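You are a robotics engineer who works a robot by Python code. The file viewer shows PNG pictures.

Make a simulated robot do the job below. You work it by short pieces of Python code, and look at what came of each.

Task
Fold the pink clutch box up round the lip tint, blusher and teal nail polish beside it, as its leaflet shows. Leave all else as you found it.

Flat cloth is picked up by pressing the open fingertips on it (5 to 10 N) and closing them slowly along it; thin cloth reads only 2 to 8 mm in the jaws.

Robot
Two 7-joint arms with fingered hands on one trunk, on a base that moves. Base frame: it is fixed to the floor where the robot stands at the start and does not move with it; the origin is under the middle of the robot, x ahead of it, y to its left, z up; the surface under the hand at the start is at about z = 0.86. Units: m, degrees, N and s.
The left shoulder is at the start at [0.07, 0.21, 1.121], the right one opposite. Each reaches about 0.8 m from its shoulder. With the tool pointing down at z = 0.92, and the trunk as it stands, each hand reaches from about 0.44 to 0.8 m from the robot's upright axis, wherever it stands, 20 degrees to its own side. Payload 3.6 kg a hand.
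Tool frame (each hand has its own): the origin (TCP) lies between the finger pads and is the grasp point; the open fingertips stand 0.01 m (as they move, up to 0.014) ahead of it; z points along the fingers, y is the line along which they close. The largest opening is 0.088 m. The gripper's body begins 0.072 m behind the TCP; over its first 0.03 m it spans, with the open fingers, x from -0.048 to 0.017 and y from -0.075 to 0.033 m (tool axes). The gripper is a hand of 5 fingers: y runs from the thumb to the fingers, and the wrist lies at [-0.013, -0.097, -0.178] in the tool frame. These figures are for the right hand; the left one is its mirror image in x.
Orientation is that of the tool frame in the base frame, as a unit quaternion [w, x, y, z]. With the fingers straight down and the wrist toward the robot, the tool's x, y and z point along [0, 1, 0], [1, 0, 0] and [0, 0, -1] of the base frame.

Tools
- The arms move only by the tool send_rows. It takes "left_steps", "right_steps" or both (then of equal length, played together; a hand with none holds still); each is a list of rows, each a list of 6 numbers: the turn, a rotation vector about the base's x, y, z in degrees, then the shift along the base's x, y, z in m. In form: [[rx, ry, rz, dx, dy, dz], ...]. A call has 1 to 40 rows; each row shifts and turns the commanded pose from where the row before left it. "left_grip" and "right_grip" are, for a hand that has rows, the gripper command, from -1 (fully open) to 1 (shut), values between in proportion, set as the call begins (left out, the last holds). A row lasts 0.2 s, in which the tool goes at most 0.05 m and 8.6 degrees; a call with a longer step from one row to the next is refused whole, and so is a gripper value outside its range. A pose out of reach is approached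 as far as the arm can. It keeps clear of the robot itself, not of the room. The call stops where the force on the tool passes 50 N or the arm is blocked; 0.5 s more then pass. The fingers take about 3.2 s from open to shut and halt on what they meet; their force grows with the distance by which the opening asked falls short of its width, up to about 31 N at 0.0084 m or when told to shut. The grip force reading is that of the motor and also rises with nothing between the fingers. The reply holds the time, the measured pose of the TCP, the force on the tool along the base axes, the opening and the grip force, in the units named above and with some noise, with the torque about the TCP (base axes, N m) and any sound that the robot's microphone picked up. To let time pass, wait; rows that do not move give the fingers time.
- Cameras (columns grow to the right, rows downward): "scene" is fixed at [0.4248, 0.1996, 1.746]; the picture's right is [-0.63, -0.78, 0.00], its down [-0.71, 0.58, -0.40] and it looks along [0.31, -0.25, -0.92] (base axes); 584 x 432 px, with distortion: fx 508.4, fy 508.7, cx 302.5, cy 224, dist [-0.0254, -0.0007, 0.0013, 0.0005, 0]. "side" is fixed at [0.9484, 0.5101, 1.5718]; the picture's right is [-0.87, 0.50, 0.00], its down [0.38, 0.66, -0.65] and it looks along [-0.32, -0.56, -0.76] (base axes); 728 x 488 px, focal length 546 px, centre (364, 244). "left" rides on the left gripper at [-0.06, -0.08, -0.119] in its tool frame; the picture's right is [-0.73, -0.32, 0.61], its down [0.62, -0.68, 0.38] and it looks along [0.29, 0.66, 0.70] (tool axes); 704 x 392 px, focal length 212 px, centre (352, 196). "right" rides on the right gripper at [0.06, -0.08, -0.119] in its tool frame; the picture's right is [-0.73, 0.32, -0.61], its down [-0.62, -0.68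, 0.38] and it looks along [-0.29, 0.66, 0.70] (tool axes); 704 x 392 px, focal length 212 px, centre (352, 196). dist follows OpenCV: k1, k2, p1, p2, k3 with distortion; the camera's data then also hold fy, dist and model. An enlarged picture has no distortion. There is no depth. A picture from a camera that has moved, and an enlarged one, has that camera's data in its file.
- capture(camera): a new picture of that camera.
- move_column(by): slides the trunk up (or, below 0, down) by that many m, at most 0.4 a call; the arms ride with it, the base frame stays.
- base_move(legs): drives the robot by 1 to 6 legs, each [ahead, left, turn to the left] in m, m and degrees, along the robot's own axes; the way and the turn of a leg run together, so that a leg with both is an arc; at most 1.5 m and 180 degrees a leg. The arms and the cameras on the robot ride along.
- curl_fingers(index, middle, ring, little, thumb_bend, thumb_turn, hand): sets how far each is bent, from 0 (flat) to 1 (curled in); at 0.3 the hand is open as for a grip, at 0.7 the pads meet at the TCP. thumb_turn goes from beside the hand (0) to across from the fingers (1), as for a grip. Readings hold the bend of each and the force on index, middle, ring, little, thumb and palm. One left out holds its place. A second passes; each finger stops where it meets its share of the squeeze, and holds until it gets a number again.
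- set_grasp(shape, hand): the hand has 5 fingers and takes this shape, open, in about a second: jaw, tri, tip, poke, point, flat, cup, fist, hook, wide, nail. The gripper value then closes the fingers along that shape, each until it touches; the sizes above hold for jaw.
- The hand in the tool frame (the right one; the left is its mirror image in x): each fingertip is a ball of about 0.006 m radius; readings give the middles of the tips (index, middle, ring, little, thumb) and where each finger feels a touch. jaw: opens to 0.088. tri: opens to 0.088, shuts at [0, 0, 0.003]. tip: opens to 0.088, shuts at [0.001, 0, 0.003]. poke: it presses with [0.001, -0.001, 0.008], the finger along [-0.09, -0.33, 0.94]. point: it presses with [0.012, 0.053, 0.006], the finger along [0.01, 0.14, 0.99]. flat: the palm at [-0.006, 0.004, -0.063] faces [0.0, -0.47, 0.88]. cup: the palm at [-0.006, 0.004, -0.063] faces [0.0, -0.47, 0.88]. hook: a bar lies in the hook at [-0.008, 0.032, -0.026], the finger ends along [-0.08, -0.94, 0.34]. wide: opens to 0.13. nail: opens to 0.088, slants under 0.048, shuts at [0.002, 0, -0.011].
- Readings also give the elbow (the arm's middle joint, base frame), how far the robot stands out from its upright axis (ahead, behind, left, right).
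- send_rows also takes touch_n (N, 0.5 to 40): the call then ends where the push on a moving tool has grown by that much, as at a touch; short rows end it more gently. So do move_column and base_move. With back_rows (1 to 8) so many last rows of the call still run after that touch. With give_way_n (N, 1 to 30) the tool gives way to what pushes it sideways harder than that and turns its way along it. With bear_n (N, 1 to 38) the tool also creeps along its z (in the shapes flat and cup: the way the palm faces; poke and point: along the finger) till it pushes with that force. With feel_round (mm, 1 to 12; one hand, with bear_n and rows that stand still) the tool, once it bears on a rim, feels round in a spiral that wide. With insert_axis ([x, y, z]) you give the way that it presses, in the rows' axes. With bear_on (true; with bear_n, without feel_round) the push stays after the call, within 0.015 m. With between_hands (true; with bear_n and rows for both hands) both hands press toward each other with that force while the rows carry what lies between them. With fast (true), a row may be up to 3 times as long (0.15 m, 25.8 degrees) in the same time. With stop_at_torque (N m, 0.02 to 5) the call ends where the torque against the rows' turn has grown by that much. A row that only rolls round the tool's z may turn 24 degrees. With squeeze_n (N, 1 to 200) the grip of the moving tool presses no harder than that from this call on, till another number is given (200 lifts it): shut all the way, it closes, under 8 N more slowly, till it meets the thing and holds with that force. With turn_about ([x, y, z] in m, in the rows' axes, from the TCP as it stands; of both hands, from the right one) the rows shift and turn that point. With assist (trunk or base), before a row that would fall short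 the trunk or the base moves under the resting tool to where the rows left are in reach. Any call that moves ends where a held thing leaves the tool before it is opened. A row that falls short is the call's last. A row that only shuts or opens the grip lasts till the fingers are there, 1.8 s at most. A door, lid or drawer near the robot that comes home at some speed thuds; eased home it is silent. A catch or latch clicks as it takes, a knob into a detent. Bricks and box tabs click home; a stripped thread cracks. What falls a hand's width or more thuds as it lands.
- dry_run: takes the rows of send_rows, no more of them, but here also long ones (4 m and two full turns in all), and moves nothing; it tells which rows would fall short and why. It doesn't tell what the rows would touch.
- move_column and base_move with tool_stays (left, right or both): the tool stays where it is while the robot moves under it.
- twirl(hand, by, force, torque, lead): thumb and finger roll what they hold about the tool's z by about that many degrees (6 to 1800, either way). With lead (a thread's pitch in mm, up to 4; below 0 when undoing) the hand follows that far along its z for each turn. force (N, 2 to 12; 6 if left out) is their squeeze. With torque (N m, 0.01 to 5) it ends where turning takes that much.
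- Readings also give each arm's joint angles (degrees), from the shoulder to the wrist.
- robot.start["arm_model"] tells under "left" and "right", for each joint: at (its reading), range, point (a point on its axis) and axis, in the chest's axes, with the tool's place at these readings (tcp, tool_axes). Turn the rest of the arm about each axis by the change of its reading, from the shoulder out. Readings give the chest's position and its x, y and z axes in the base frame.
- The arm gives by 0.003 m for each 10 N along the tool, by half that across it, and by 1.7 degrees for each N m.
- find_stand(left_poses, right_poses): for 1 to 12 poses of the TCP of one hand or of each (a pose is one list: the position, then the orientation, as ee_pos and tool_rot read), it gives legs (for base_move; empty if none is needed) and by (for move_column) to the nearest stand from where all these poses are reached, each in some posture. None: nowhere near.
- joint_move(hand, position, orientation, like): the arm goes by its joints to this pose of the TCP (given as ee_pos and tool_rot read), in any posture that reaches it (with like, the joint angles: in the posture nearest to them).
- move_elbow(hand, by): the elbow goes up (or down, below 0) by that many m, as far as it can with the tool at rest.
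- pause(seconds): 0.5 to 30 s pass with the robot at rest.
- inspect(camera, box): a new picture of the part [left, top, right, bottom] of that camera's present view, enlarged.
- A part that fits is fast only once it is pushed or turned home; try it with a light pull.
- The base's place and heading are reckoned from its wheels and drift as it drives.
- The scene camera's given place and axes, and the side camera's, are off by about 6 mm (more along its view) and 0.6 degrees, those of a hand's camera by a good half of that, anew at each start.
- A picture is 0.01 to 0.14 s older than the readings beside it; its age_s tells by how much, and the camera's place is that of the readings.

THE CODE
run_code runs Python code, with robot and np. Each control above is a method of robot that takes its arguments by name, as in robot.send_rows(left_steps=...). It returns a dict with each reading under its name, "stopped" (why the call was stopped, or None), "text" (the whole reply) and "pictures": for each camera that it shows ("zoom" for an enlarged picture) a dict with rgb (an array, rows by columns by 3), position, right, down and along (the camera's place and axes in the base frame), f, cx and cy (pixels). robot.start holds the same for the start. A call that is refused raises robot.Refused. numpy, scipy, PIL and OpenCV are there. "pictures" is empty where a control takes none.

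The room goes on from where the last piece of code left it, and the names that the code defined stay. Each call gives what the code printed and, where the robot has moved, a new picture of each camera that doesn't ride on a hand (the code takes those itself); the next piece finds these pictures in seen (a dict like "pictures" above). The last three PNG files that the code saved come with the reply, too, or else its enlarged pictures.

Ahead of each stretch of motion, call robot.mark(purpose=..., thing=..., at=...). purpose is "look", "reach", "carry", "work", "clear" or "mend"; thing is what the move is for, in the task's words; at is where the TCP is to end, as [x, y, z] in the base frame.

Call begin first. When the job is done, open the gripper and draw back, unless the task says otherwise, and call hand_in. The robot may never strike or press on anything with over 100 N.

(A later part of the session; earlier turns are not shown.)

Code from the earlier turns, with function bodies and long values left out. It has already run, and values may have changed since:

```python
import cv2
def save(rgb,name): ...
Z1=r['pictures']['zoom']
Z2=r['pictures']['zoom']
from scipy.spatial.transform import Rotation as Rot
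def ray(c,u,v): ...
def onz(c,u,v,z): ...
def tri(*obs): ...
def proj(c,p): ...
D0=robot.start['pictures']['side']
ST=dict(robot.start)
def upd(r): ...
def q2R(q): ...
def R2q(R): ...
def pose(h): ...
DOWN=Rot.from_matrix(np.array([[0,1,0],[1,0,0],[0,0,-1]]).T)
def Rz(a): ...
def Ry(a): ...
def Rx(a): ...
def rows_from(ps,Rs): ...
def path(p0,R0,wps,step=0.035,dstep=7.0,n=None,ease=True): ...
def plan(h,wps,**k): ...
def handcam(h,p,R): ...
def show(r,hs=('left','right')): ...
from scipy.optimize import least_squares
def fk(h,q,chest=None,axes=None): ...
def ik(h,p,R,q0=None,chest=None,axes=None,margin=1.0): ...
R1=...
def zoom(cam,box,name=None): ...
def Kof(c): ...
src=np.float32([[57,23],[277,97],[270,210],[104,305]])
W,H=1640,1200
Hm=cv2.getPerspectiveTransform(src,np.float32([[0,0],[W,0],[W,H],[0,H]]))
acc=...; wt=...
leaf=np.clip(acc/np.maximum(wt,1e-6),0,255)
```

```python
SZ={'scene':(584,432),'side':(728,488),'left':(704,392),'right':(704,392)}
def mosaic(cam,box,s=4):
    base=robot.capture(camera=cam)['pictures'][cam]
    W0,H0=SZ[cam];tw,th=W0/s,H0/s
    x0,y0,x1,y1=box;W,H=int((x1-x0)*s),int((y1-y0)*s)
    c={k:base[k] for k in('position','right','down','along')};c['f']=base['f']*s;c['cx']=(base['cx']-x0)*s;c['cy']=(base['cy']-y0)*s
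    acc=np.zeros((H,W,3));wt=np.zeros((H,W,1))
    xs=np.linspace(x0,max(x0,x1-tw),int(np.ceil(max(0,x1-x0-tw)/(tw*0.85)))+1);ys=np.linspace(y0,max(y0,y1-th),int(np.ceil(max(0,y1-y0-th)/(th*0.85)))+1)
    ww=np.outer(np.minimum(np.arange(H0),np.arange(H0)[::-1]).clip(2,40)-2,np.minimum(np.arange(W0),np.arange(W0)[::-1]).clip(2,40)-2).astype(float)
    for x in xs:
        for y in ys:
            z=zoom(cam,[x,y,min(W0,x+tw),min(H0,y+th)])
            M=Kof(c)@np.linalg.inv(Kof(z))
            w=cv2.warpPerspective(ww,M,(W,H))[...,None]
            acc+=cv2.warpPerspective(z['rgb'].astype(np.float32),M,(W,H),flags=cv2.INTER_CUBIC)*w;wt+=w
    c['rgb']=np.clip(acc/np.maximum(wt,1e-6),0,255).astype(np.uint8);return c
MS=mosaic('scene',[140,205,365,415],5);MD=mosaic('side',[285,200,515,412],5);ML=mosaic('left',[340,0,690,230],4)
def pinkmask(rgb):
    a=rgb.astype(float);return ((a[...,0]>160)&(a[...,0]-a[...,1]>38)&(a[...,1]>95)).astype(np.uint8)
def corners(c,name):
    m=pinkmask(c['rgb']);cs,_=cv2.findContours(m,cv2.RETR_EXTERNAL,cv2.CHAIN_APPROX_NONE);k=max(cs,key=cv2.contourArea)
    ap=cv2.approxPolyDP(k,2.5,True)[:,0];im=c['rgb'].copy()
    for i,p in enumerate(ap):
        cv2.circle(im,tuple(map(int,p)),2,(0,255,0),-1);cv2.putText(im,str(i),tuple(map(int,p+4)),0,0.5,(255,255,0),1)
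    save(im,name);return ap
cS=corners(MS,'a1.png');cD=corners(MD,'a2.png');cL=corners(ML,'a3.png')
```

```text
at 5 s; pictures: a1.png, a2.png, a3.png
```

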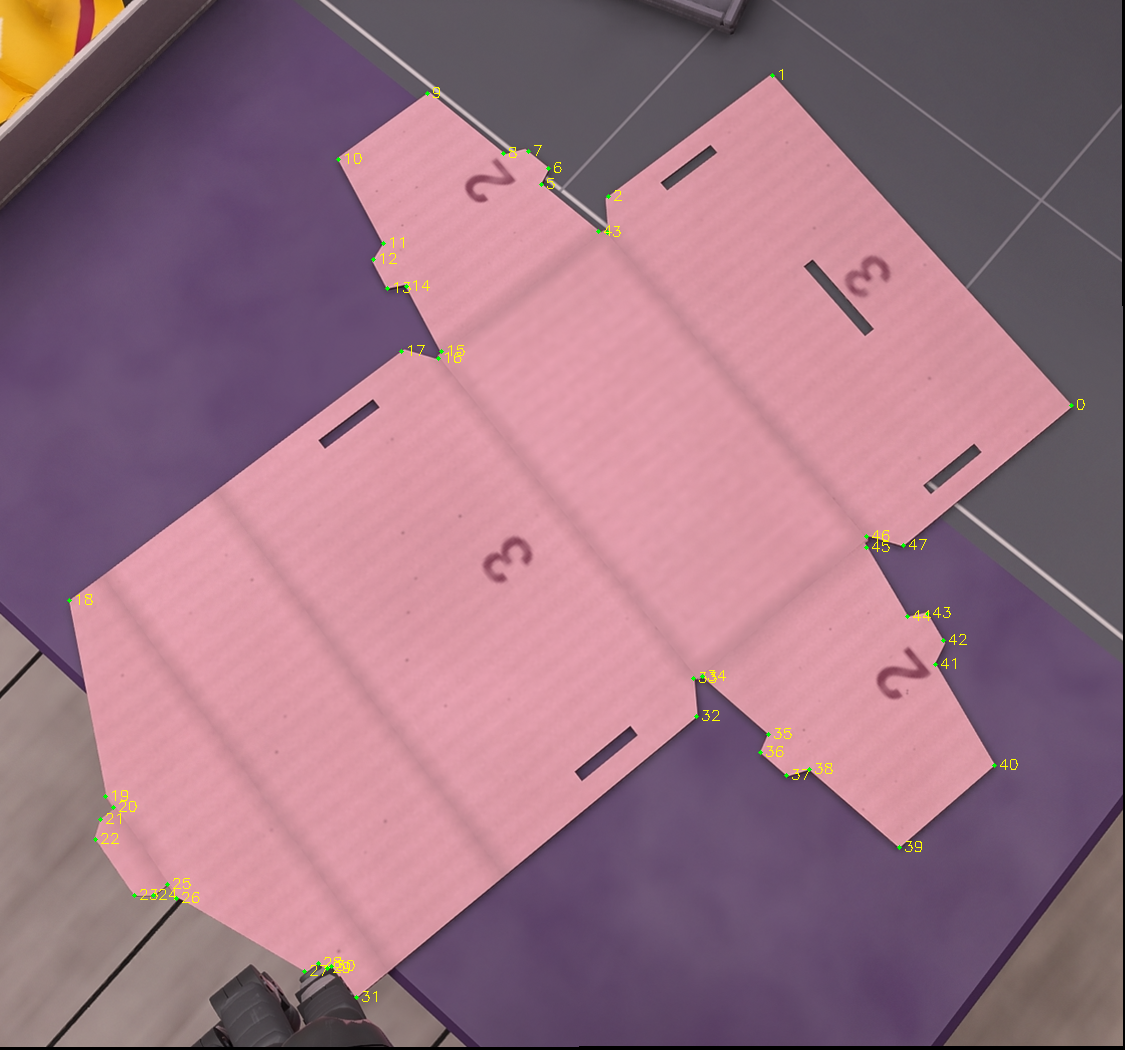

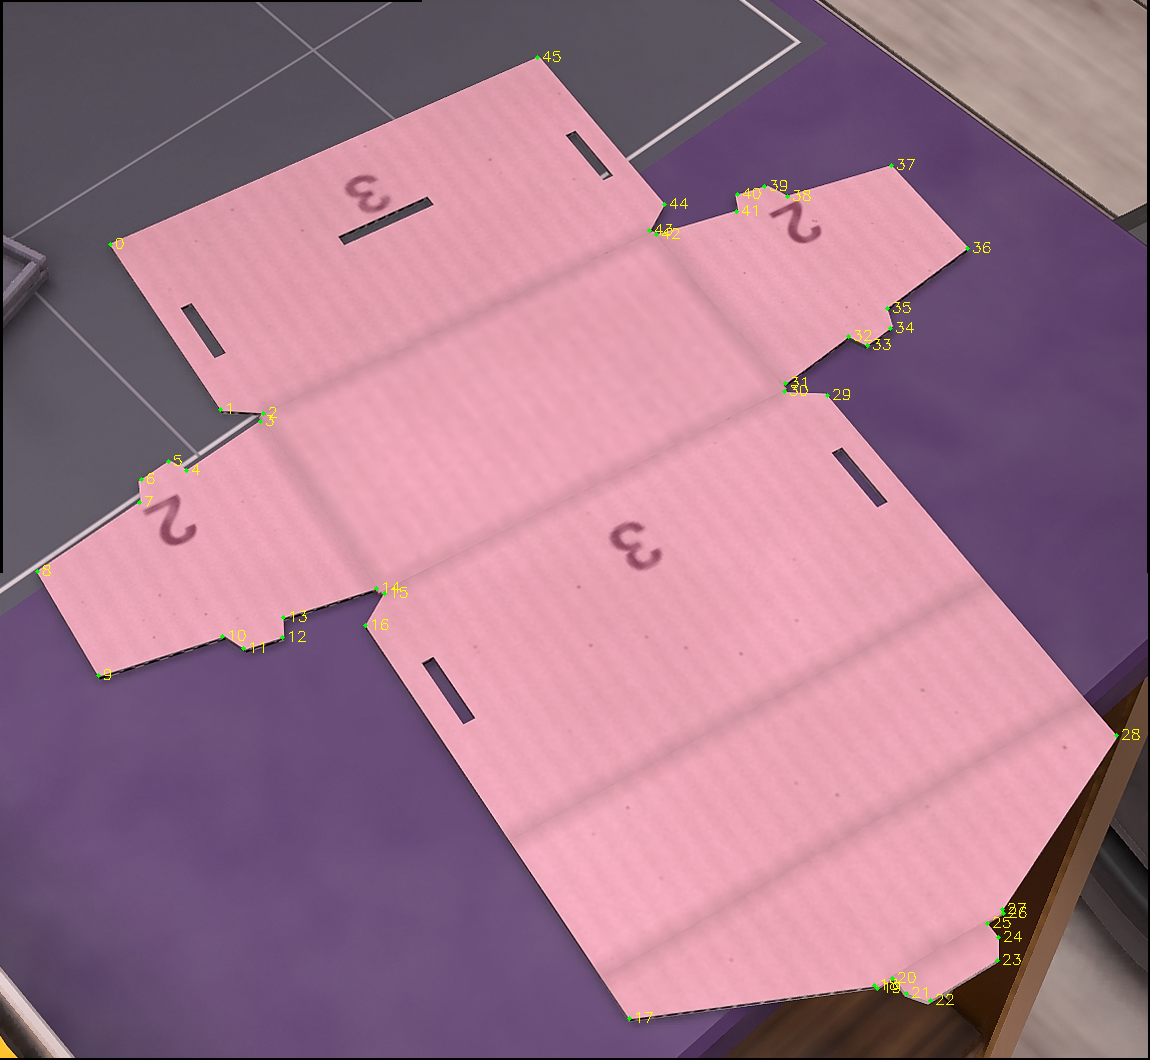

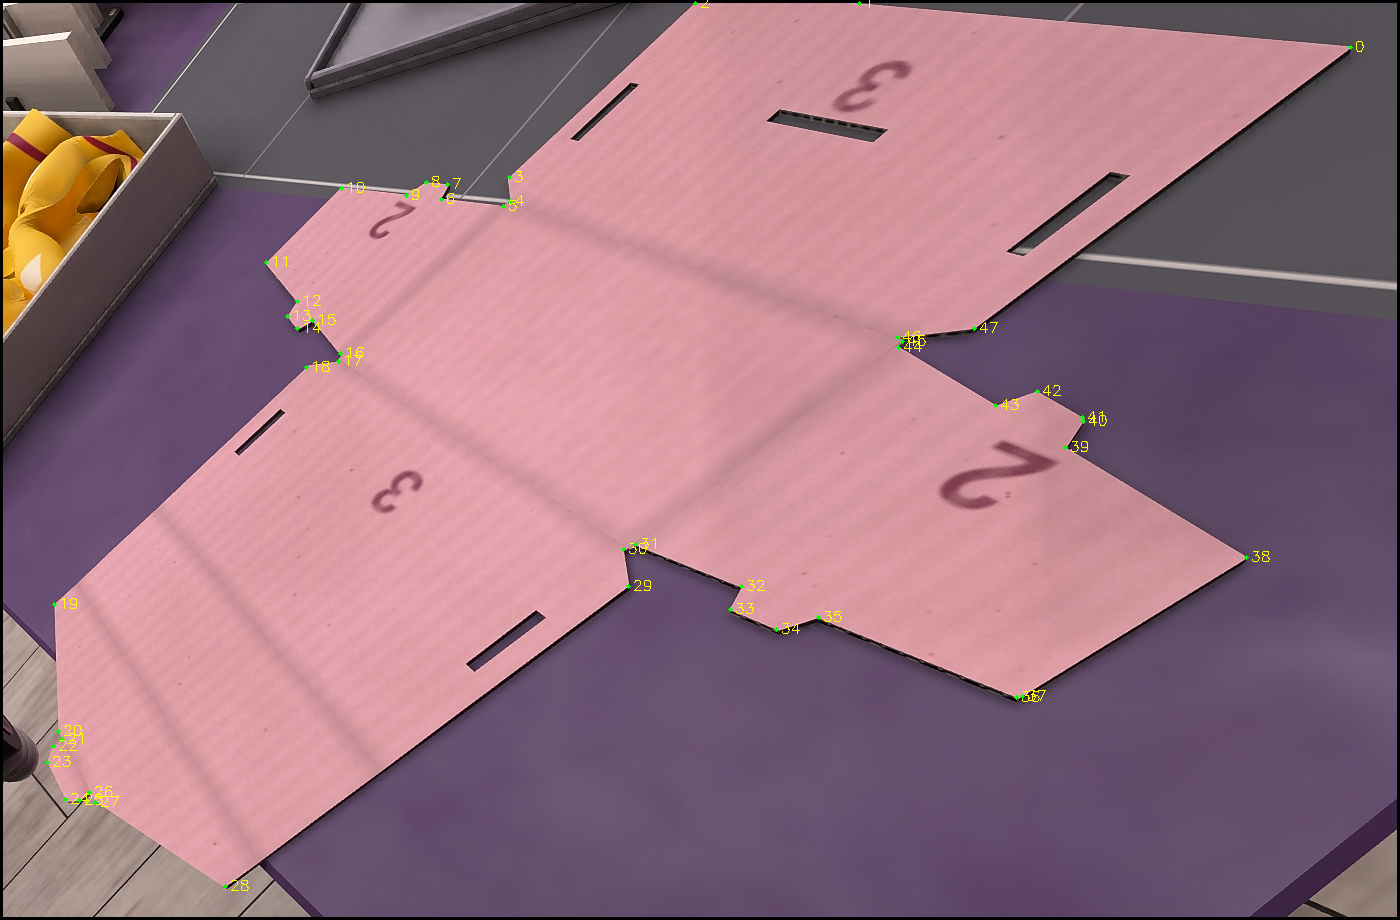

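```python
R0c=robot.start['pictures']['right']
idx={'F_near':(0,45,0),'F_far':(1,0,None),'Fb_far':(2,1,3),'B_ff':(3,2,4),'Ef_tab1':(6,5,7),'Ef_tab2':(7,6,8),'Ef_f':(9,8,10),'Ef_b':(10,9,11),'Ef_tab3':(12,11,13),'Ef_tab4':(13,12,14),
'B_fb':(16,15,17),'Kb_far':(17,16,18),'L_far':(18,17,19),'L_tipfar':(19,18,20),'T_far':(22,22,23),'T_near':(23,23,24),'L_tipnear':(26,27,27),'L_near':(31,28,28),'Kb_near':(32,29,29),'B_nb':(33,30,30),
'En_tab4':(36,33,33),'En_tab3':(37,34,34),'En_b':(39,36,37),'En_f':(40,37,38),'En_tab2':(42,39,41),'En_tab1':(43,40,42),'B_nf':(46,43,46),'Fb_near':(47,44,47)}
OBS={}
for k,(a,b,c) in idx.items():
    OBS[k]=[('scene',MS,cS[a]),('side',MD,cD[b])]+([('left',ML,cL[c])] if c is not None else [])
OBS['F_far'].append(('right',R0c,(254,88)));OBS['F_near'].append(('right',R0c,(162,140)))
OBS['st1']=[('scene',Z1,(59,7)),('side',Z2,(95,188))];OBS['st2']=[('scene',Z1,(37,208)),('side',Z2,(232,477))];OBS['st3']=[('scene',Z1,(343,418)),('side',Z2,(612,269))]
OBS['st4']=[('scene',Z1,(368,217)),('side',Z2,(482,81))]
OBS['matx']=[('scene',MS,(562,190)),('side',MD,(200,455)),('left',ML,(463,198))]
CAL={k:np.zeros(6) for k in SZ}
def cal(c,name,x=None):
    x=CAL[name] if x is None else x
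    A=np.array([c['right'],c['down'],c['along']]).T; u,_,vt=np.linalg.svd(A);A=u@vt
    B=A@Rot.from_rotvec(x[3:]).as_matrix(); d=dict(c); d['position']=c['position']+A@x[:3]; d['right'],d['down'],d['along']=B.T; return d
def tips(h,r=None):
    r=ST if r is None else r
    return np.array(r[h+'_ee_pos'])+q2R(r[h+'_tool_rot']).apply(np.array(r[h+'_fingertips']))
KNOWN={}
def bundle():
    ks=list(OBS);cn=list(SZ)
    x0=np.r_[np.concatenate([CAL[n] for n in cn]),np.concatenate([tri(*[(cal(c,n),*uv) for n,c,uv in OBS[k]])[0] if len(OBS[k])>1 else KNOWN[k][0] for k in ks])]
    def f(x):
        out=[];cache={}
        for i,n in enumerate(cn):
            s=1 if i<2 else 0.55
            out.append(x[6*i:6*i+6]/(s*np.array([.004,.004,.007,.007,.007,.007])))
        for j,k in enumerate(ks):
            p=x[24+3*j:27+3*j]
            for n,c,uv in OBS[k]:
                if id(c) not in cache: cache[id(c)]=cal(c,n,x[6*cn.index(n):6*cn.index(n)+6])
                out.append((proj(cache[id(c)],p)[0]-np.array(uv))/1.3)
            if k in KNOWN: out.append((p-KNOWN[k][0])/KNOWN[k][1])
        return np.concatenate(out)
    s=least_squares(f,x0,loss='soft_l1',x_scale=0.001)
    for i,n in enumerate(cn): CAL[n]=s.x[6*i:6*i+6]
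    print('cost',s.cost,len(s.fun),CAL)
    return {k:s.x[24+3*j:27+3*j] for j,k in enumerate(ks)}
PT=bundle()
for k,v in PT.items(): print(k,v)
print(tips('left'))
H1=zoom('side',[505,255,625,335]);H2=zoom('scene',[150,360,247,432])
for c,n,fn in((H1,'side','a1.png'),(H2,'scene','a2.png')):
    im=c['rgb'].copy()
    for uv,p in zip(proj(cal(c,n),tips('left')),tips('left')): cv2.circle(im,tuple(map(int,uv)),int(0.006*c['f']/((p-c['position'])@c['along'])),(0,255,0),1)
    save(im,fn)
```

```text
cost 19.21639438223299 216 {'scene': array([0.0009, 0.0019, 0.0019, 0.0022, 0.003 , 0.0059]), 'side': array([-0.0002,  0.0011,  0.0015, -0.0053, -0.0009,  0.0011]), 'left': array([-0.0012, -0.0004,  0.0011, -0.0063, -0.0005, -0.0009]), 'right': array([ 0.0005,  0.0008, -0.0006, -0.0004,  0.0007,  0.    ])}
F_near [ 0.5707 -0.0427  0.8624]
F_far [ 0.7403 -0.0417  0.8622]
Fb_far [0.7405 0.0373 0.8626]
B_ff [0.7293 0.0457 0.8629]
Ef_tab1 [0.7639 0.0473 0.8629]
Ef_tab2 [0.7744 0.0493 0.863 ]
Ef_f [0.8172 0.0638 0.8629]
Ef_b [0.8169 0.1055 0.8628]
Ef_tab3 [0.7756 0.1191 0.8628]
Ef_tab4 [0.7635 0.1215 0.8629]
B_fb [0.7295 0.1231 0.8625]
Kb_far [0.7402 0.1314 0.8635]
L_far [0.7396 0.274  0.8633]
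L_tipfar [0.6759 0.3003 0.8631]
T_far [0.6658 0.311  0.8634]
T_near [0.6428 0.3109 0.8636]
L_tipnear [0.6324 0.3001 0.864 ]
L_near [0.5694 0.2729 0.8635]
Kb_near [0.5698 0.1303 0.8631]
B_nb [0.5806 0.1228 0.8629]
En_tab4 [0.5466 0.1209 0.8632]
En_tab3 [0.5354 0.1187 0.8625]
En_b [0.4928 0.1041 0.8627]
En_f [0.493  0.0623 0.863 ]
En_tab2 [0.5359 0.0478 0.8624]
En_tab1 [0.5466 0.0466 0.8635]
B_nf [0.5812 0.0454 0.8632]
Fb_near [0.5701 0.0373 0.8628]
st1 [ 0.9441 -0.2321  1.1264]
st2 [ 0.9371 -0.1939  0.8607]
st3 [ 0.5237 -0.2741  0.8607]
st4 [ 0.6204 -0.3225  1.0685]
matx [0.7537 0.0485 0.8604]
[[0.5569 0.2695 0.9839]
 [0.5582 0.2813 0.9816]
 [0.5574 0.2962 0.9863]
 [0.5557 0.3089 1.0009]
 [0.458  0.2728 0.9841]]
at 5 s; pictures: a1.png, a2.png
```

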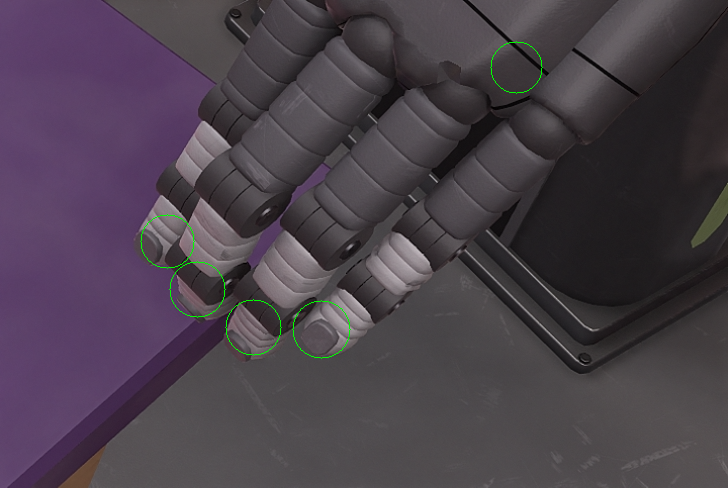

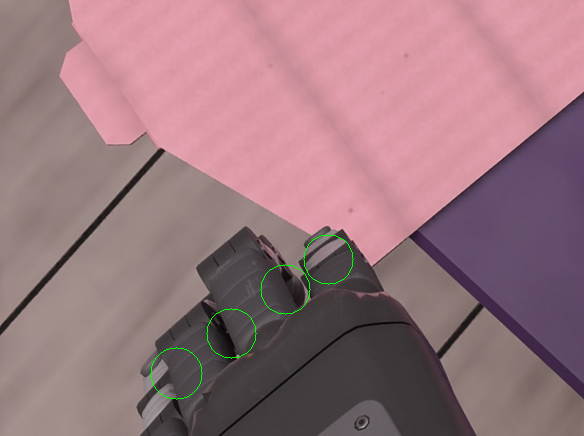

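```python
def ortho(c,n,z,xr,yr,res=0.0005,grid=0.05):
    xs=np.arange(xr[1],xr[0],-res);ys=np.arange(yr[1],yr[0],-res)
    X,Y=np.meshgrid(xs,ys,indexing='ij');uv=proj(cal(c,n),np.c_[X.ravel(),Y.ravel(),np.full(X.size,z)]).astype(np.float32)
    im=cv2.remap(c['rgb'],uv[:,0].reshape(X.shape),uv[:,1].reshape(X.shape),cv2.INTER_LINEAR)
    o=im.copy()
    for x in np.arange(np.ceil(xr[0]/grid)*grid,xr[1],grid):
        i=int(round((xr[1]-x)/res));cv2.line(o,(0,i),(im.shape[1],i),(0,255,255),1);cv2.putText(im,'%.2f'%x,(2,i-2),0,0.45,(255,255,0),1);cv2.putText(o,'%.2f'%x,(2,i-2),0,0.45,(255,255,0),1)
    for y in np.arange(np.ceil(yr[0]/grid)*grid,yr[1],grid):
        j=int(round((yr[1]-y)/res));cv2.line(o,(j,0),(j,im.shape[0]),(0,255,255),1);cv2.putText(im,'%.2f'%y,(j+2,12),0,0.45,(255,255,0),1);cv2.putText(o,'%.2f'%y,(j+2,12),0,0.45,(255,255,0),1)
    return (0.7*im+0.3*o).astype(np.uint8)
MS2=mosaic('scene',[80,90,480,432],3)
save(ortho(MS2,'scene',0.862,(0.38,0.98),(-0.2,0.36)),'a1.png')
I1=zoom('scene',[210,110,340,215],'a2.png');I2=zoom('side',[170,205,310,300],'a3.png')
```

```text
at 5 s; pictures: a1.png, a2.png, a3.png
```

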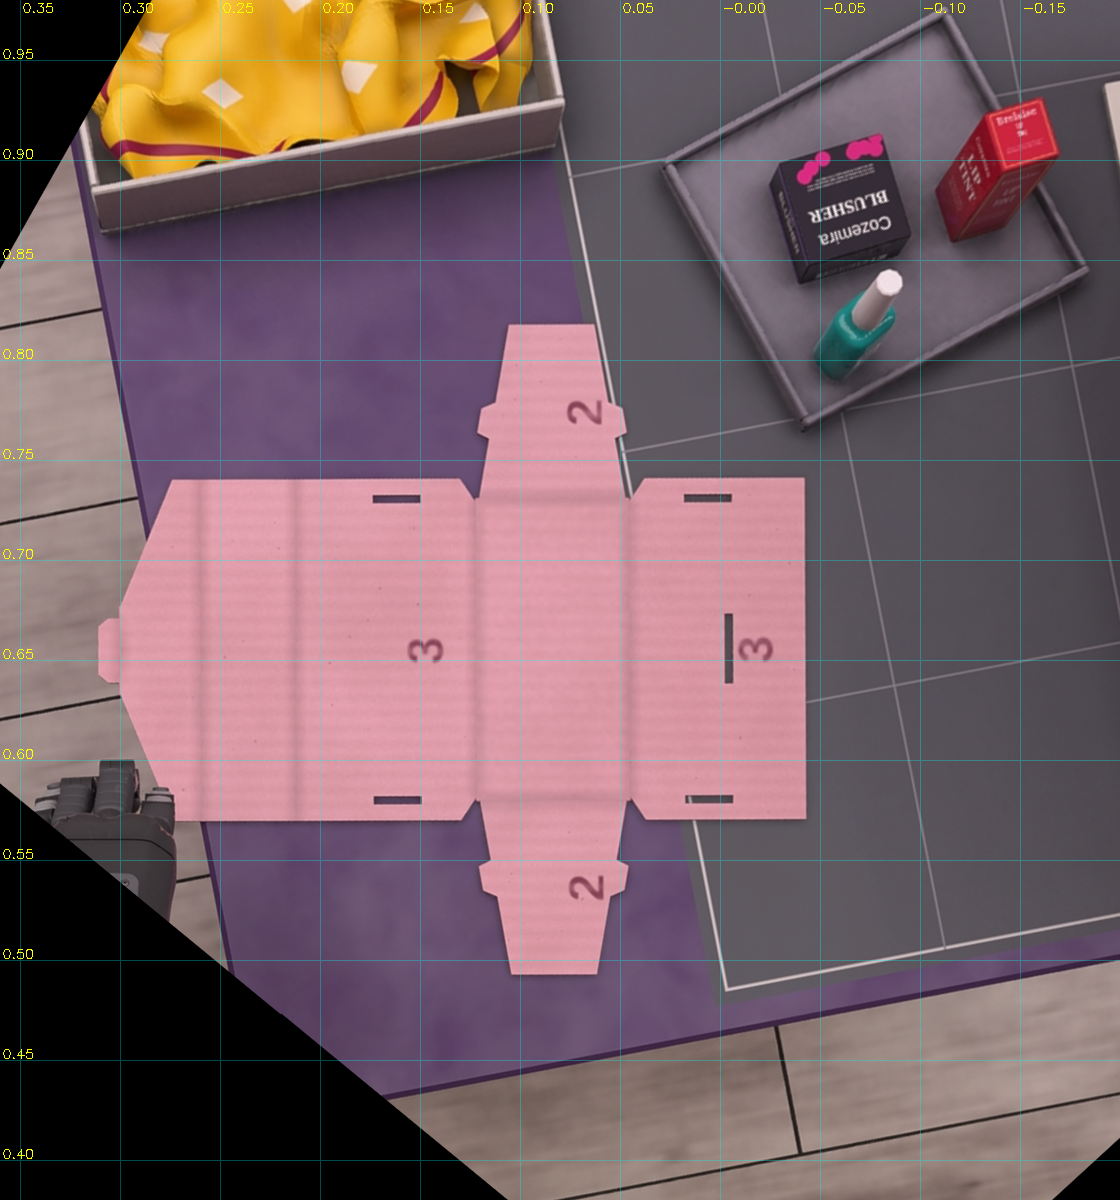

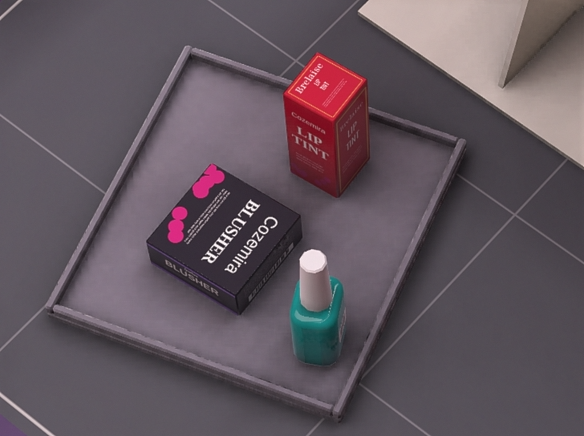

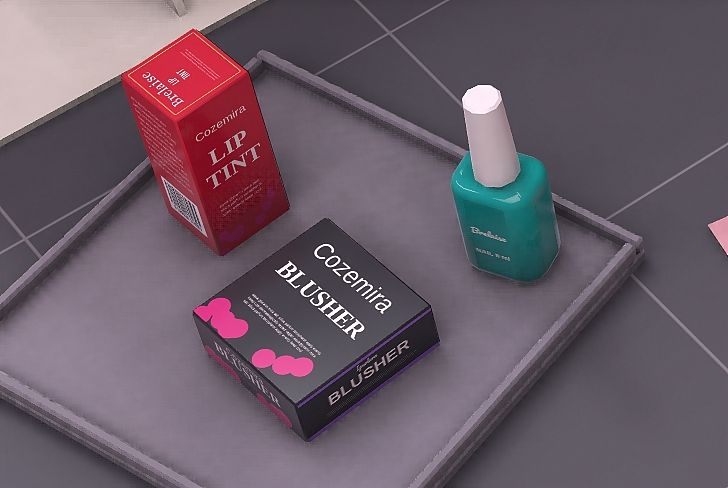

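```python
def T2(c1,a,c2,b,n1='scene',n2='side'): return tri((cal(c1,n1),*a),(cal(c2,n2),*b))
for n,a,b in [('bl1',(212,163),(193,310)),('bl2',(301,215),(327,218)),('bl3',(237,295),(431,307)),('bl4',(146,241),(297,406)),('bl4b',(150,261),(307,441)),('bl3b',(240,315),(440,342)),
 ('lt1',(318,52),(122,74)),('lt2',(367,80),(195,29)),('lt3',(334,122),(248,70)),('lt4',(284,93),(174,120)),('lt4b',(290,170),(221,255)),('lt3b',(338,197),(289,208)),
 ('np top',(313,261),(482,98)),('np capbase',(316,299),(496,170)),('tray1',(338,412),(641,240)),('tray2',(463,140),(262,53))]:
    print(n,*T2(I1,a,I2,b))
for uv in [(465,266),(485,279),(535,284),(545,276),(560,245)]: print('np bottom',onz(cal(I2,'side'),*uv,0.867))
for uv in [(292,350),(300,364),(328,366),(338,359),(346,335)]: print('np bottom s',onz(cal(I1,'scene'),*uv,0.867))
L0=robot.start['pictures']['left']
print('table corner',onz(cal(L0,'left'),527,331,0.860),onz(cal(L0,'left'),704,192,0.860),onz(cal(L0,'left'),407,215,0.860))
print(robot.start['text'])
J1=zoom('side',[500,150,728,320],'a1.png');J2=zoom('left',[230,130,430,340],'a2.png')
```

```text
bl1 [ 0.8998 -0.0729  0.8857] [0.0001, 0.0001]
bl2 [ 0.8505 -0.0879  0.8849] [0.0004, 0.0004]
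bl3 [ 0.8359 -0.0385  0.8845] [0.0005, 0.0005]
bl4 [ 0.8854 -0.023   0.8853] [0.0004, 0.0004]
bl4b [ 0.8856 -0.023   0.8669] [0.0, 0.0]
bl3b [ 0.8356 -0.0385  0.8661] [0.0001, 0.0001]
lt1 [ 0.8906 -0.1324  0.9322] [0.0, 0.0]
lt2 [ 0.8646 -0.1404  0.9314] [0.0002, 0.0002]
lt3 [ 0.8563 -0.1144  0.932 ] [0.0001, 0.0001]
lt4 [ 0.8831 -0.1065  0.9318] [0.0, 0.0]
lt4b [ 0.883  -0.1058  0.8669] [0.0, 0.0]
lt3b [ 0.8569 -0.1146  0.8657] [0.0001, 0.0001]
np top [ 0.8009 -0.0587  0.9419] [0.0002, 0.0002]
np capbase [ 0.801  -0.0589  0.908 ] [0.0003, 0.0003]
tray1 [ 0.7646 -0.0408  0.8709] [0.0005, 0.0005]
tray2 [ 0.8408 -0.1799  0.8707] [0.0002, 0.0002]
np bottom [ 0.8168 -0.062   0.867 ]
np bottom [ 0.8134 -0.0538  0.867 ]
np bottom [ 0.8004 -0.0439  0.867 ]
np bottom [ 0.7963 -0.0453  0.867 ]
np bottom [ 0.7869 -0.0546  0.867 ]
np bottom s [ 0.8052 -0.0458  0.867 ]
np bottom s [ 0.7971 -0.0442  0.867 ]
np bottom s [ 0.788  -0.0536  0.867 ]
np bottom s [ 0.7879 -0.0595  0.867 ]
np bottom s [ 0.7954 -0.0702  0.867 ]
table corner [0.4203 0.2286 0.86  ] [0.4476 0.08   0.86  ] [0.5684 0.2576 0.86  ]
time: 0.0
left_ee_pos: [0.5079, 0.274, 0.9847]
left_tool_rot: [-0.001, 0.707, 0.707, 0.0]
left_wrist_force: [0.9, -0.2, 0.3]
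left_ft_torque: [0.03, 0.0, -0.01]
left_width: 0.0878
left_grasp_force: 0.1
left_shape: jaw
left_bend: [0.3, 0.3, 0.3, 0.3, 0.3, 0.97]
left_finger forces: [0.0, 0.0, 0.0, 0.0, 0.0, 0.1]
left_fingertips: [[-0.0036, 0.049, 0.0015], [0.0082, 0.0503, 0.0038], [0.0231, 0.0495, -0.0008], [0.0358, 0.0478, -0.0154], [-0.0003, -0.0499, 0.0015]]
left_joint angles: [69.8, 67.5, -57.9, 120.1, 61.9, -80.8, 48.9]
left_elbow: [0.2068, 0.4845, 1.0861]
right_ee_pos: [0.5223, -0.2269, 1.0129]
right_tool_rot: [-0.001, 0.707, 0.707, -0.001]
right_wrist_force: [-0.9, -0.4, 0.3]
right_ft_torque: [0.02, 0.02, -0.02]
right_width: 0.088
right_grasp_force: 0.2
right_shape: jaw
right_bend: [0.3, 0.3, 0.3, 0.3, 0.3, 0.97]
right_finger forces: [0.0, 0.0, 0.1, 0.0, 0.1, 0.0]
right_fingertips: [[0.005, 0.0488, 0.0017], [-0.0087, 0.0494, 0.0031], [-0.023, 0.0509, -0.0001], [-0.0365, 0.048, -0.0159], [0.0004, -0.0502, 0.0008]]
right_joint angles: [91.5, 60.7, -78.0, 117.5, 65.8, -80.9, 57.0]
right_elbow: [0.2426, -0.4637, 1.1342]
trunk travel left (down, up): [-0.657, 0.283]
robot x, y, heading: [-0.0048, 0.0048, 0.2]
stands out: [0.585, 0.267, 0.558, 0.532]
chest position: [0.0024, -0.001, 1.1206]
chest axes: [[1.0, 0.0, -0.0026], [0.0, 1.0, -0.0002], [0.0026, 0.0002, 1.0]]
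at 5 s; pictures: a1.png, a2.png
```

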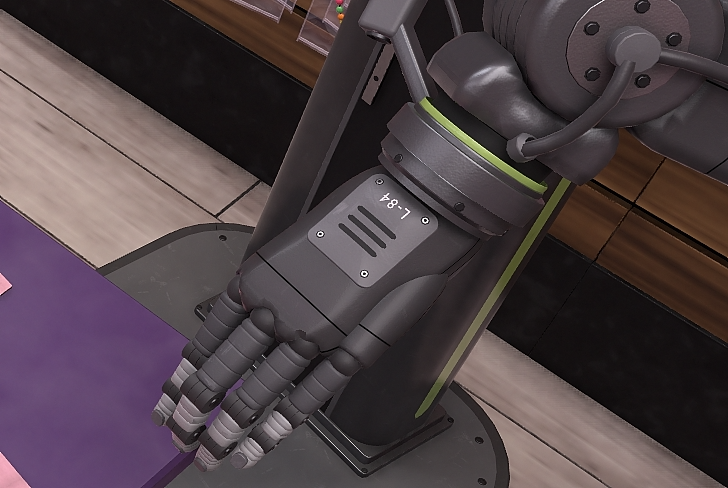

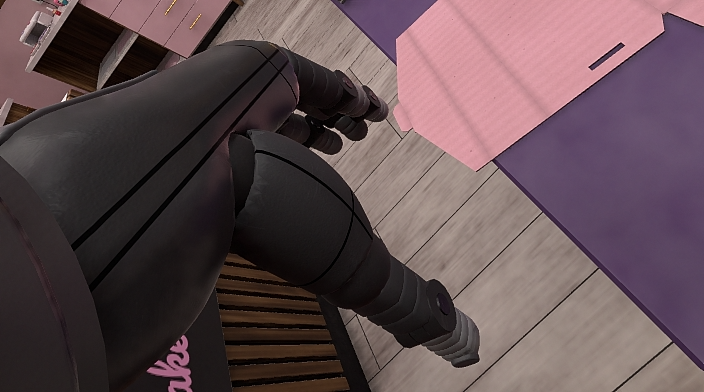

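```python
D=cal(D0,'side')
print('leg foot',onz(D,458,465,0),'base rim',[onz(D,*uv,0.25).round(3).tolist() for uv in [(510,365),(540,395),(580,392),(625,355),(651,315),(640,285)]])
print('right leg', onz(cal(R0c,'right'),250,307,0),onz(cal(R0c,'right'),70,255,0))
def O(yaw,pit=0,roll=0): return Rz(yaw)*Ry(pit)*Rx(roll)*DOWN
rng=np.random.default_rng(0)
def ikm(h,p,R,chest,axes=np.eye(3),margin=4):
    best=None
    for q0 in ([60,60,-60,90,70,-50,30],[40,40,-40,60,40,-50,0],[80,50,-80,70,30,-60,-30]):
        q,e=ik(h,np.array(p),R,q0,chest,axes,margin)
        if best is None or e<best[1]: best=(q,e)
        if e<0.3: break
    return best
tests=[('right',[0.50,0.084,0.865],O(90)),('right',[0.61,0.084,0.945],O(90)),('right',[0.81,0.084,0.865],O(90)),('right',[0.73,0.084,0.95],O(90)),('right',[0.655,-0.03,0.865],O(90)),
('right',[0.868,-0.0555,0.877],O(17)),('right',[0.874,-0.123,0.92],O(17)),('right',[0.655,0.084,0.875],O(0)),('right',[0.655,0.084,0.875],O(90)),('right',[0.61,0.084,1.0],O(0)),('right',[0.51,0.084,0.865],O(0)),('right',[0.80,0.084,0.865],O(0)),
('left',[0.655,0.16,0.87],O(-90)),('left',[0.655,0.16,0.87],O(-90,-20)),('left',[0.655,0.33,0.85],O(-90,-30)),('left',[0.655,0.10,1.0],O(-90))]
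for bx,by in ((0.0,0),(0.12,0),(0.18,0.03),(0.24,0.05)):
    for dz in (0,0.08,0.16):
        print(bx,by,dz,[int(ikm(h,p,R,[bx,by,1.12+dz])[1]) for h,p,R in tests])
```

```text
leg foot [0.4688 0.2034 0.    ] base rim [[0.271, 0.112, 0.25], [0.259, 0.216, 0.25], [0.165, 0.262, 0.25], [-0.016, 0.244, 0.25], [-0.177, 0.191, 0.25], [-0.232, 0.102, 0.25]]
right leg [ 0.5796 -0.4233  0.    ] [0.4673 0.1845 0.    ]
0.0 0 0 [0, 0, 103, 52, 5, 81, 74, 0, 17, 0, 0, 64, 3, 10, 44, 5]
0.0 0 0.08 [0, 0, 116, 55, 13, 97, 85, 0, 25, 0, 0, 79, 10, 19, 54, 1]
0.0 0 0.16 [0, 4, 137, 65, 26, 121, 105, 6, 39, 0, 0, 104, 22, 34, 70, 4]
0.12 0 0 [0, 0, 35, 0, 0, 3, 0, 0, 0, 0, 0, 0, 0, 0, 15, 0]
0.12 0 0.08 [0, 0, 44, 0, 0, 12, 4, 0, 0, 0, 0, 5, 0, 0, 18, 0]
0.12 0 0.16 [0, 0, 60, 4, 0, 30, 16, 0, 0, 0, 0, 22, 0, 0, 27, 0]
0.18 0.03 0 [0, 0, 1, 0, 0, 0, 0, 0, 0, 0, 0, 0, 0, 0, 0, 0]
0.18 0.03 0.08 [0, 0, 9, 0, 0, 0, 0, 0, 0, 0, 0, 0, 0, 0, 0, 0]
0.18 0.03 0.16 [0, 0, 23, 0, 0, 0, 0, 0, 0, 0, 0, 0, 0, 0, 7, 0]
0.24 0.05 0 [0, 0, 0, 0, 0, 0, 0, 0, 0, 0, 0, 0, 0, 0, 0, 0]
0.24 0.05 0.08 [0, 0, 0, 0, 0, 0, 0, 0, 0, 0, 3, 0, 0, 0, 0, 0]
0.24 0.05 0.16 [0, 0, 0, 0, 0, 0, 0, 0, 0, 0, 0, 0, 0, 0, 0, 0]
at 5 s; pictures: none, as the robot has not moved
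```

```python
EA=np.array([0.533,-0.315,1.126]);EB=np.array([0.944,-0.232,1.126]);EC=np.array([0.562,-0.465,0.862])
EP=np.r_[np.linspace(EA,EB,40),np.linspace(EA,EC,30),np.linspace([0.62,-0.3225,1.068],[0.612,-0.27,0.862],20),np.linspace([0.868,-0.275,1.068],[0.858,-0.222,0.862],20)]
def segd(P,a,b):
    t=np.clip((P-a)@(b-a)/((b-a)@(b-a)),0,1);return np.linalg.norm(P-(a+t[:,None]*(b-a)),axis=1).min()
def clear(q,chest=None):
    p,R,J=fk('right',q,chest);return min(segd(EP,J[1],J[3]),segd(EP,J[3],J[5]),segd(EP,J[4],J[5]),segd(EP,J[5],p))
def sim(h,ps,Rs,q=None,chest=None,v=True):
    q=np.array(ST[h+'_joint angles']) if q is None else q;cl=[];es=[]
    for p,R in zip(ps,Rs):
        q,e=ik(h,p,R,q,chest,margin=1.0);es.append(e)
        if h=='right': cl.append(clear(q,chest))
    if v: print(h,'maxerr',round(max(es),1),'clear',round(min(cl),3) if cl else None,'q',q.round(),'elbow',fk(h,q,chest)[2][3].round(3))
    return q
ch1=np.array([0.0,0,1.22]);ch2=np.array([0.15,0.08,1.22])
p,R=pose('right');p=p+[0,0,0.1]
ps,Rs=path(p,R,[([0.45,-0.38,1.24],O(12,-28)),([0.40,-0.12,1.06],O(10,-15))]);q=sim('right',ps,Rs,None,ch1)
p=ps[-1]+[0.15,0.08,0];R=Rs[-1]
for t,Rt in [([0.51,0.08,0.865],O(10,0)),([0.63,0.08,0.94],O(10,0)),([0.80,0.075,0.865],O(20,0)),([0.68,0.075,0.94],O(20,0)),([0.62,-0.03,0.865],O(55,0)),([0.63,0.06,0.95],O(55,0)),([0.868,-0.0555,0.877],O(17)),([0.874,-0.123,0.92],O(17))]:
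    ps,Rs=path(p,R,[(t,Rt)]);q=sim('right',ps,Rs,q,ch2);p,R=ps[-1],Rs[-1]
```

```text
right maxerr 26.5 clear 0.133 q [ 145.   30. -146.  143.   49.  -48.  114.] elbow [ 0.244 -0.35   1.43 ]
right maxerr 23.8 clear 0.264 q [ 107.   -6. -144.  126.   33.  -64.  148.] elbow [ 0.514 -0.081  1.285]
right maxerr 0.0 clear 0.278 q [ 121.   -1. -145.  112.   49.  -39.  128.] elbow [ 0.491 -0.108  1.36 ]
right maxerr 0.0 clear 0.219 q [  93.    0. -142.   58.   85.  -20.   58.] elbow [ 0.525 -0.113  1.215]
right maxerr 0.0 clear 0.218 q [ 110.   13. -135.  102.   52.  -38.   96.] elbow [ 0.509 -0.177  1.306]
right maxerr 0.0 clear 0.101 q [ 105.   33. -146.  108.   27.  -10.   72.] elbow [ 0.48  -0.284  1.263]
right maxerr 0.0 clear 0.101 q [ 119.   16. -146.  109.   44.   -9.   78.] elbow [ 0.49  -0.199  1.345]
right maxerr 0.0 clear 0.131 q [  83.   11. -124.   36.  111.  -28.    7.] elbow [ 0.519 -0.167  1.168]
right maxerr 0.0 clear 0.091 q [  87.   20. -120.   40.  114.  -32.   -2.] elbow [ 0.512 -0.214  1.192]
at 5 s; pictures: none, as the robot has not moved
```

```python
robot.mark(purpose='reach',thing='pink clutch box',at=[0.655,0.165,0.875])
r=upd(robot.move_column(by=0.10));show(r)
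if r['right_elbow'][2]>1.24 and not r['stopped']:
    r=upd(robot.base_move(legs=[[0.15,0.08,0]]));show(r)
print(r['robot x, y, heading'],r['chest position'],r['chest axes'])
```

```text
t 7.0 stopped None
left pos [0.5077, 0.2731, 1.0851] rot [-0.001, 0.707, 0.707, -0.001] F [0.0, 0.6, -0.5] w 0.0878 gf 0.0 ff [0.0, 0.1, 0.0, 0.1, 0.1, 0.0]
   j [70.2, 67.5, -58.3, 120.0, 62.1, -80.9, 48.9] elbow [0.2051, 0.4842, 1.1862]
right pos [0.5383, -0.5986, 1.2793] rot [0.148, 0.555, 0.79, 0.212] F [0.8, 0.4, -0.4] w 0.088 gf 0.1 ff [0.0, 0.0, 0.0, 0.0, 0.0, 0.1]
   j [113.7, 74.3, -82.3, 44.6, 123.1, -70.9, -50.0] elbow [0.1713, -0.4978, 1.2686]
t 9.2 stopped None
left pos [0.6578, 0.3465, 1.0858] rot [-0.001, 0.709, 0.705, 0.0] F [0.0, -0.3, -0.7] w 0.0878 gf 0.1 ff [0.0, 0.1, 0.0, 0.0, 0.1, 0.0]
   j [70.3, 67.5, -58.2, 120.0, 62.1, -80.9, 48.9] elbow [0.3594, 0.5626, 1.1864]
right pos [0.6827, -0.5237, 1.2803] rot [0.15, 0.557, 0.789, 0.213] F [1.0, 0.5, 0.5] w 0.088 gf 0.0 ff [0.1, 0.1, 0.0, 0.1, 0.0, 0.1]
   j [113.8, 74.3, -82.3, 44.6, 123.0, -71.0, -49.9] elbow [0.3183, -0.4222, 1.2668]
[0.1476, 0.0792, -0.1] [0.1511, 0.0763, 1.2202] [[1.0, -0.0057, -0.0015], [0.0057, 1.0, 0.001], [0.0015, -0.001, 1.0]]
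at 9 s; pictures: scene, side
```

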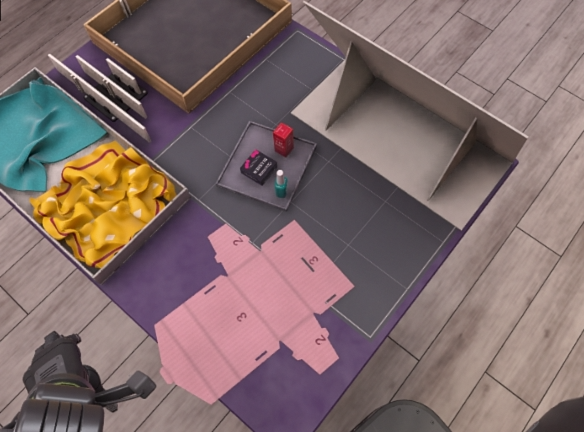

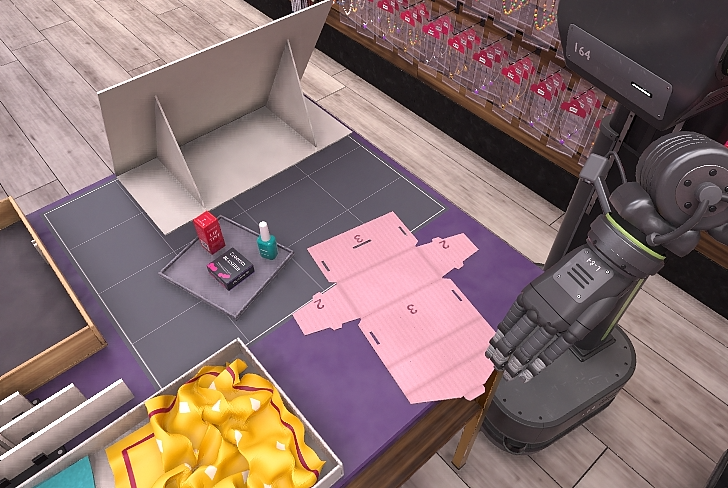

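```python
def both(lw,rw,step=0.035,dstep=7.0,n=None):
    pl,Rl=pose('left');pr,Rr=pose('right')
    if n is None: n=max(len(path(pl,Rl,lw,step,dstep)[0]),len(path(pr,Rr,rw,step,dstep)[0]))-1
    return path(pl,Rl,lw,step,dstep,n=n),path(pr,Rr,rw,step,dstep,n=n)
a,b=both([([0.642,0.20,0.95],O(-90))],[([0.69,-0.30,1.26],O(15,-28)),([0.64,-0.10,1.17],O(10,-18)),([0.545,0.07,0.92],O(10,0))])
sim('left',*a);sim('right',*b)
d=robot.dry_run(left_steps=rows_from(*a),right_steps=rows_from(*b));print(d.keys(),d['text'],len(a[0]))
```

```text
left maxerr 0.0 clear None q [ 62.  46. -67.  96.  98. -68. -49.] elbow [0.431 0.486 1.12 ]
right maxerr 0.0 clear 0.116 q [  88.   22. -114.  127.   36.  -80.  108.] elbow [ 0.51  -0.228  1.199]
dict_keys(['stopped', 'text', 'every row is in reach', 'left fingertips at the last pose, as now bent (base frame)', 'right fingertips at the last pose, as now bent (base frame)', 'pictures']) every row is in reach
left fingertips at the last pose, as now bent (base frame): [[0.636, 0.153, 0.948], [0.65, 0.152, 0.947], [0.664, 0.152, 0.95], [0.677, 0.154, 0.966], [0.641, 0.252, 0.949]]
right fingertips at the last pose, as now bent (base frame): [[0.592, 0.084, 0.917], [0.596, 0.07, 0.917], [0.598, 0.056, 0.92], [0.599, 0.043, 0.936], [0.496, 0.061, 0.919]] 28
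at 9 s; pictures: scene, side
```

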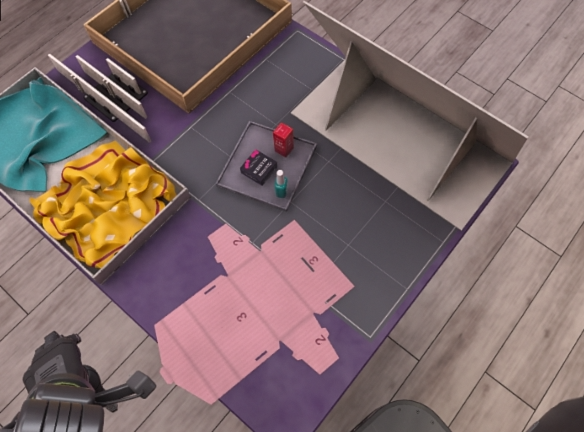

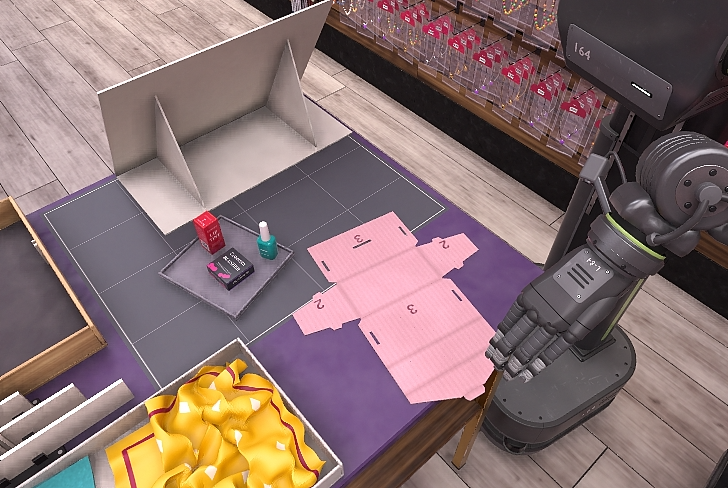

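```python
ML2=mosaic('left',[400,0,704,330],3);save(ML2['rgb'],'a1.png')
robot.mark(purpose='reach',thing='near end panel of the pink clutch box',at=[0.51,0.085,0.905])
r=upd(robot.set_grasp(shape='nail',hand='right'));print(r['right_fingertips'],r['right_bend'])
a,b=both([([0.642,0.185,0.93],O(-90))],[([0.69,-0.30,1.26],O(15,-28)),([0.63,-0.06,1.14],O(10,-18)),([0.51,0.085,0.905],O(5,0))])
sim('right',*b)
ra,rb=rows_from(*a),rows_from(*b)
d=robot.dry_run(left_steps=ra,right_steps=rb);print(d['text'],len(ra))
if 'fall short' not in d['text']:
    k=19
    r=upd(robot.send_rows(left_steps=ra[:k],right_steps=rb[:k],right_grip=0.0));show(r);print('clear',clear(r['right_joint angles']))
    sim('right',b[0][k:],b[1][k:])
```

```text
[[0.0002, 0.0482, 0.0016], [-0.0076, -0.0033, -0.0379], [-0.0209, -0.0056, -0.0437], [-0.0303, -0.0078, -0.0455], [0.0004, -0.0502, 0.0008]] [0.31, 0.92, 0.93, 0.91, 0.33, 0.97]
right maxerr 0.0 clear 0.126 q [  97.    8. -126.  129.   40.  -80.  130.] elbow [ 0.524 -0.156  1.242]
every row is in reach
left fingertips at the last pose, as now bent (base frame): [[0.637, 0.137, 0.929], [0.651, 0.136, 0.928], [0.665, 0.136, 0.931], [0.678, 0.138, 0.947], [0.642, 0.236, 0.93]]
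right fingertips at the last pose, as now bent (base frame): [[0.558, 0.088, 0.903], [0.507, 0.076, 0.943], [0.506, 0.063, 0.948], [0.504, 0.053, 0.951], [0.46, 0.08, 0.904]] 28
t 15.4 stopped None
left pos [0.6461, 0.2284, 0.9723] rot [-0.001, 0.979, 0.204, -0.001] F [-0.5, 0.6, -0.8] w 0.0878 gf 0.1 ff [0.0, 0.1, 0.1, 0.1, 0.0, 0.0]
   j [65.9, 55.6, -71.8, 106.8, 89.0, -56.9, -20.8] elbow [0.4037, 0.5206, 1.1503]
right pos [0.601, -0.0094, 1.082] rot [0.071, 0.648, 0.753, 0.085] F [-0.4, -0.5, 0.3] w 0.0436 gf 0.1 ff [0.0, 0.0, 0.0, 0.0, 0.1, 0.0]
   j [112.7, 43.5, -109.8, 138.6, 46.6, -74.7, 96.5] elbow [0.4431, -0.3253, 1.3047]
clear 0.18917442065522946
right maxerr 0.0 clear 0.172 q [  97.    8. -126.  129.   40.  -80.  130.] elbow [ 0.525 -0.155  1.242]
at 15 s; pictures: scene, side, a1.png
```

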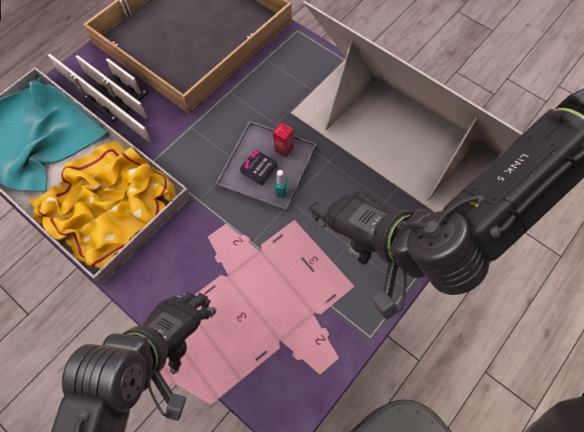

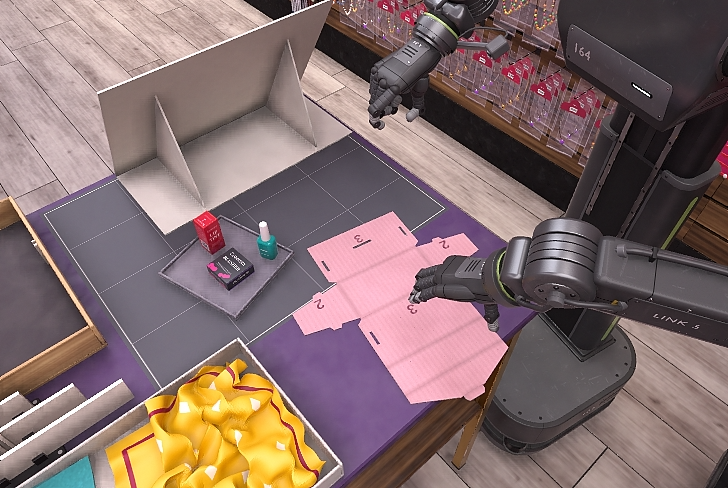

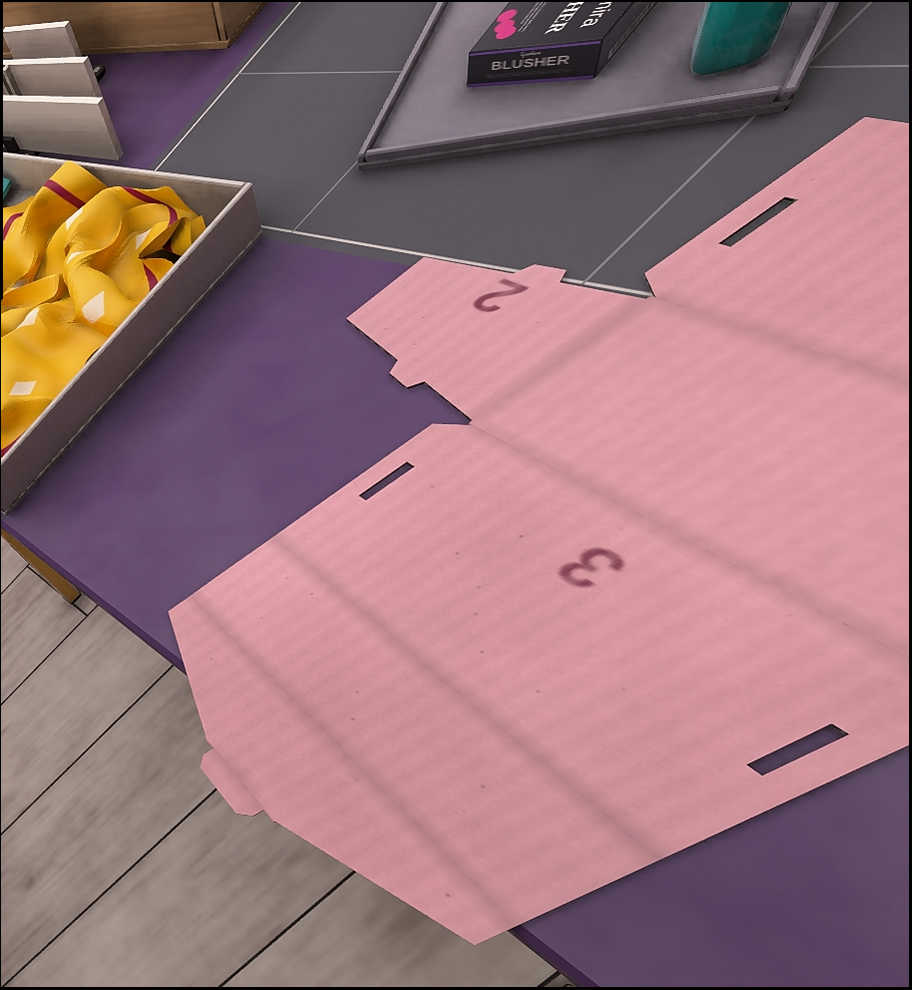

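```python
print(ST['right_fingertips'],ST['right_bend'])
N1=zoom('side',[335,60,455,140],'a1.png');N2=zoom('right',[280,170,460,300],'a2.png')
MR3=mosaic('right',[0,0,420,392],3);ML3=mosaic('left',[330,0,704,392],3)
ST3=dict(ST)
cR3=corners(MR3,'a3.png')
```

```text
[[-0.0002, 0.0265, -0.0112], [-0.008, -0.0027, -0.0393], [-0.0203, -0.0061, -0.0464], [-0.0312, -0.0057, -0.0516], [-0.0007, -0.0296, -0.0108]] [0.58, 0.93, 0.95, 0.96, 0.38, 1.0]
at 15 s; pictures: a1.png, a2.png, a3.png
```

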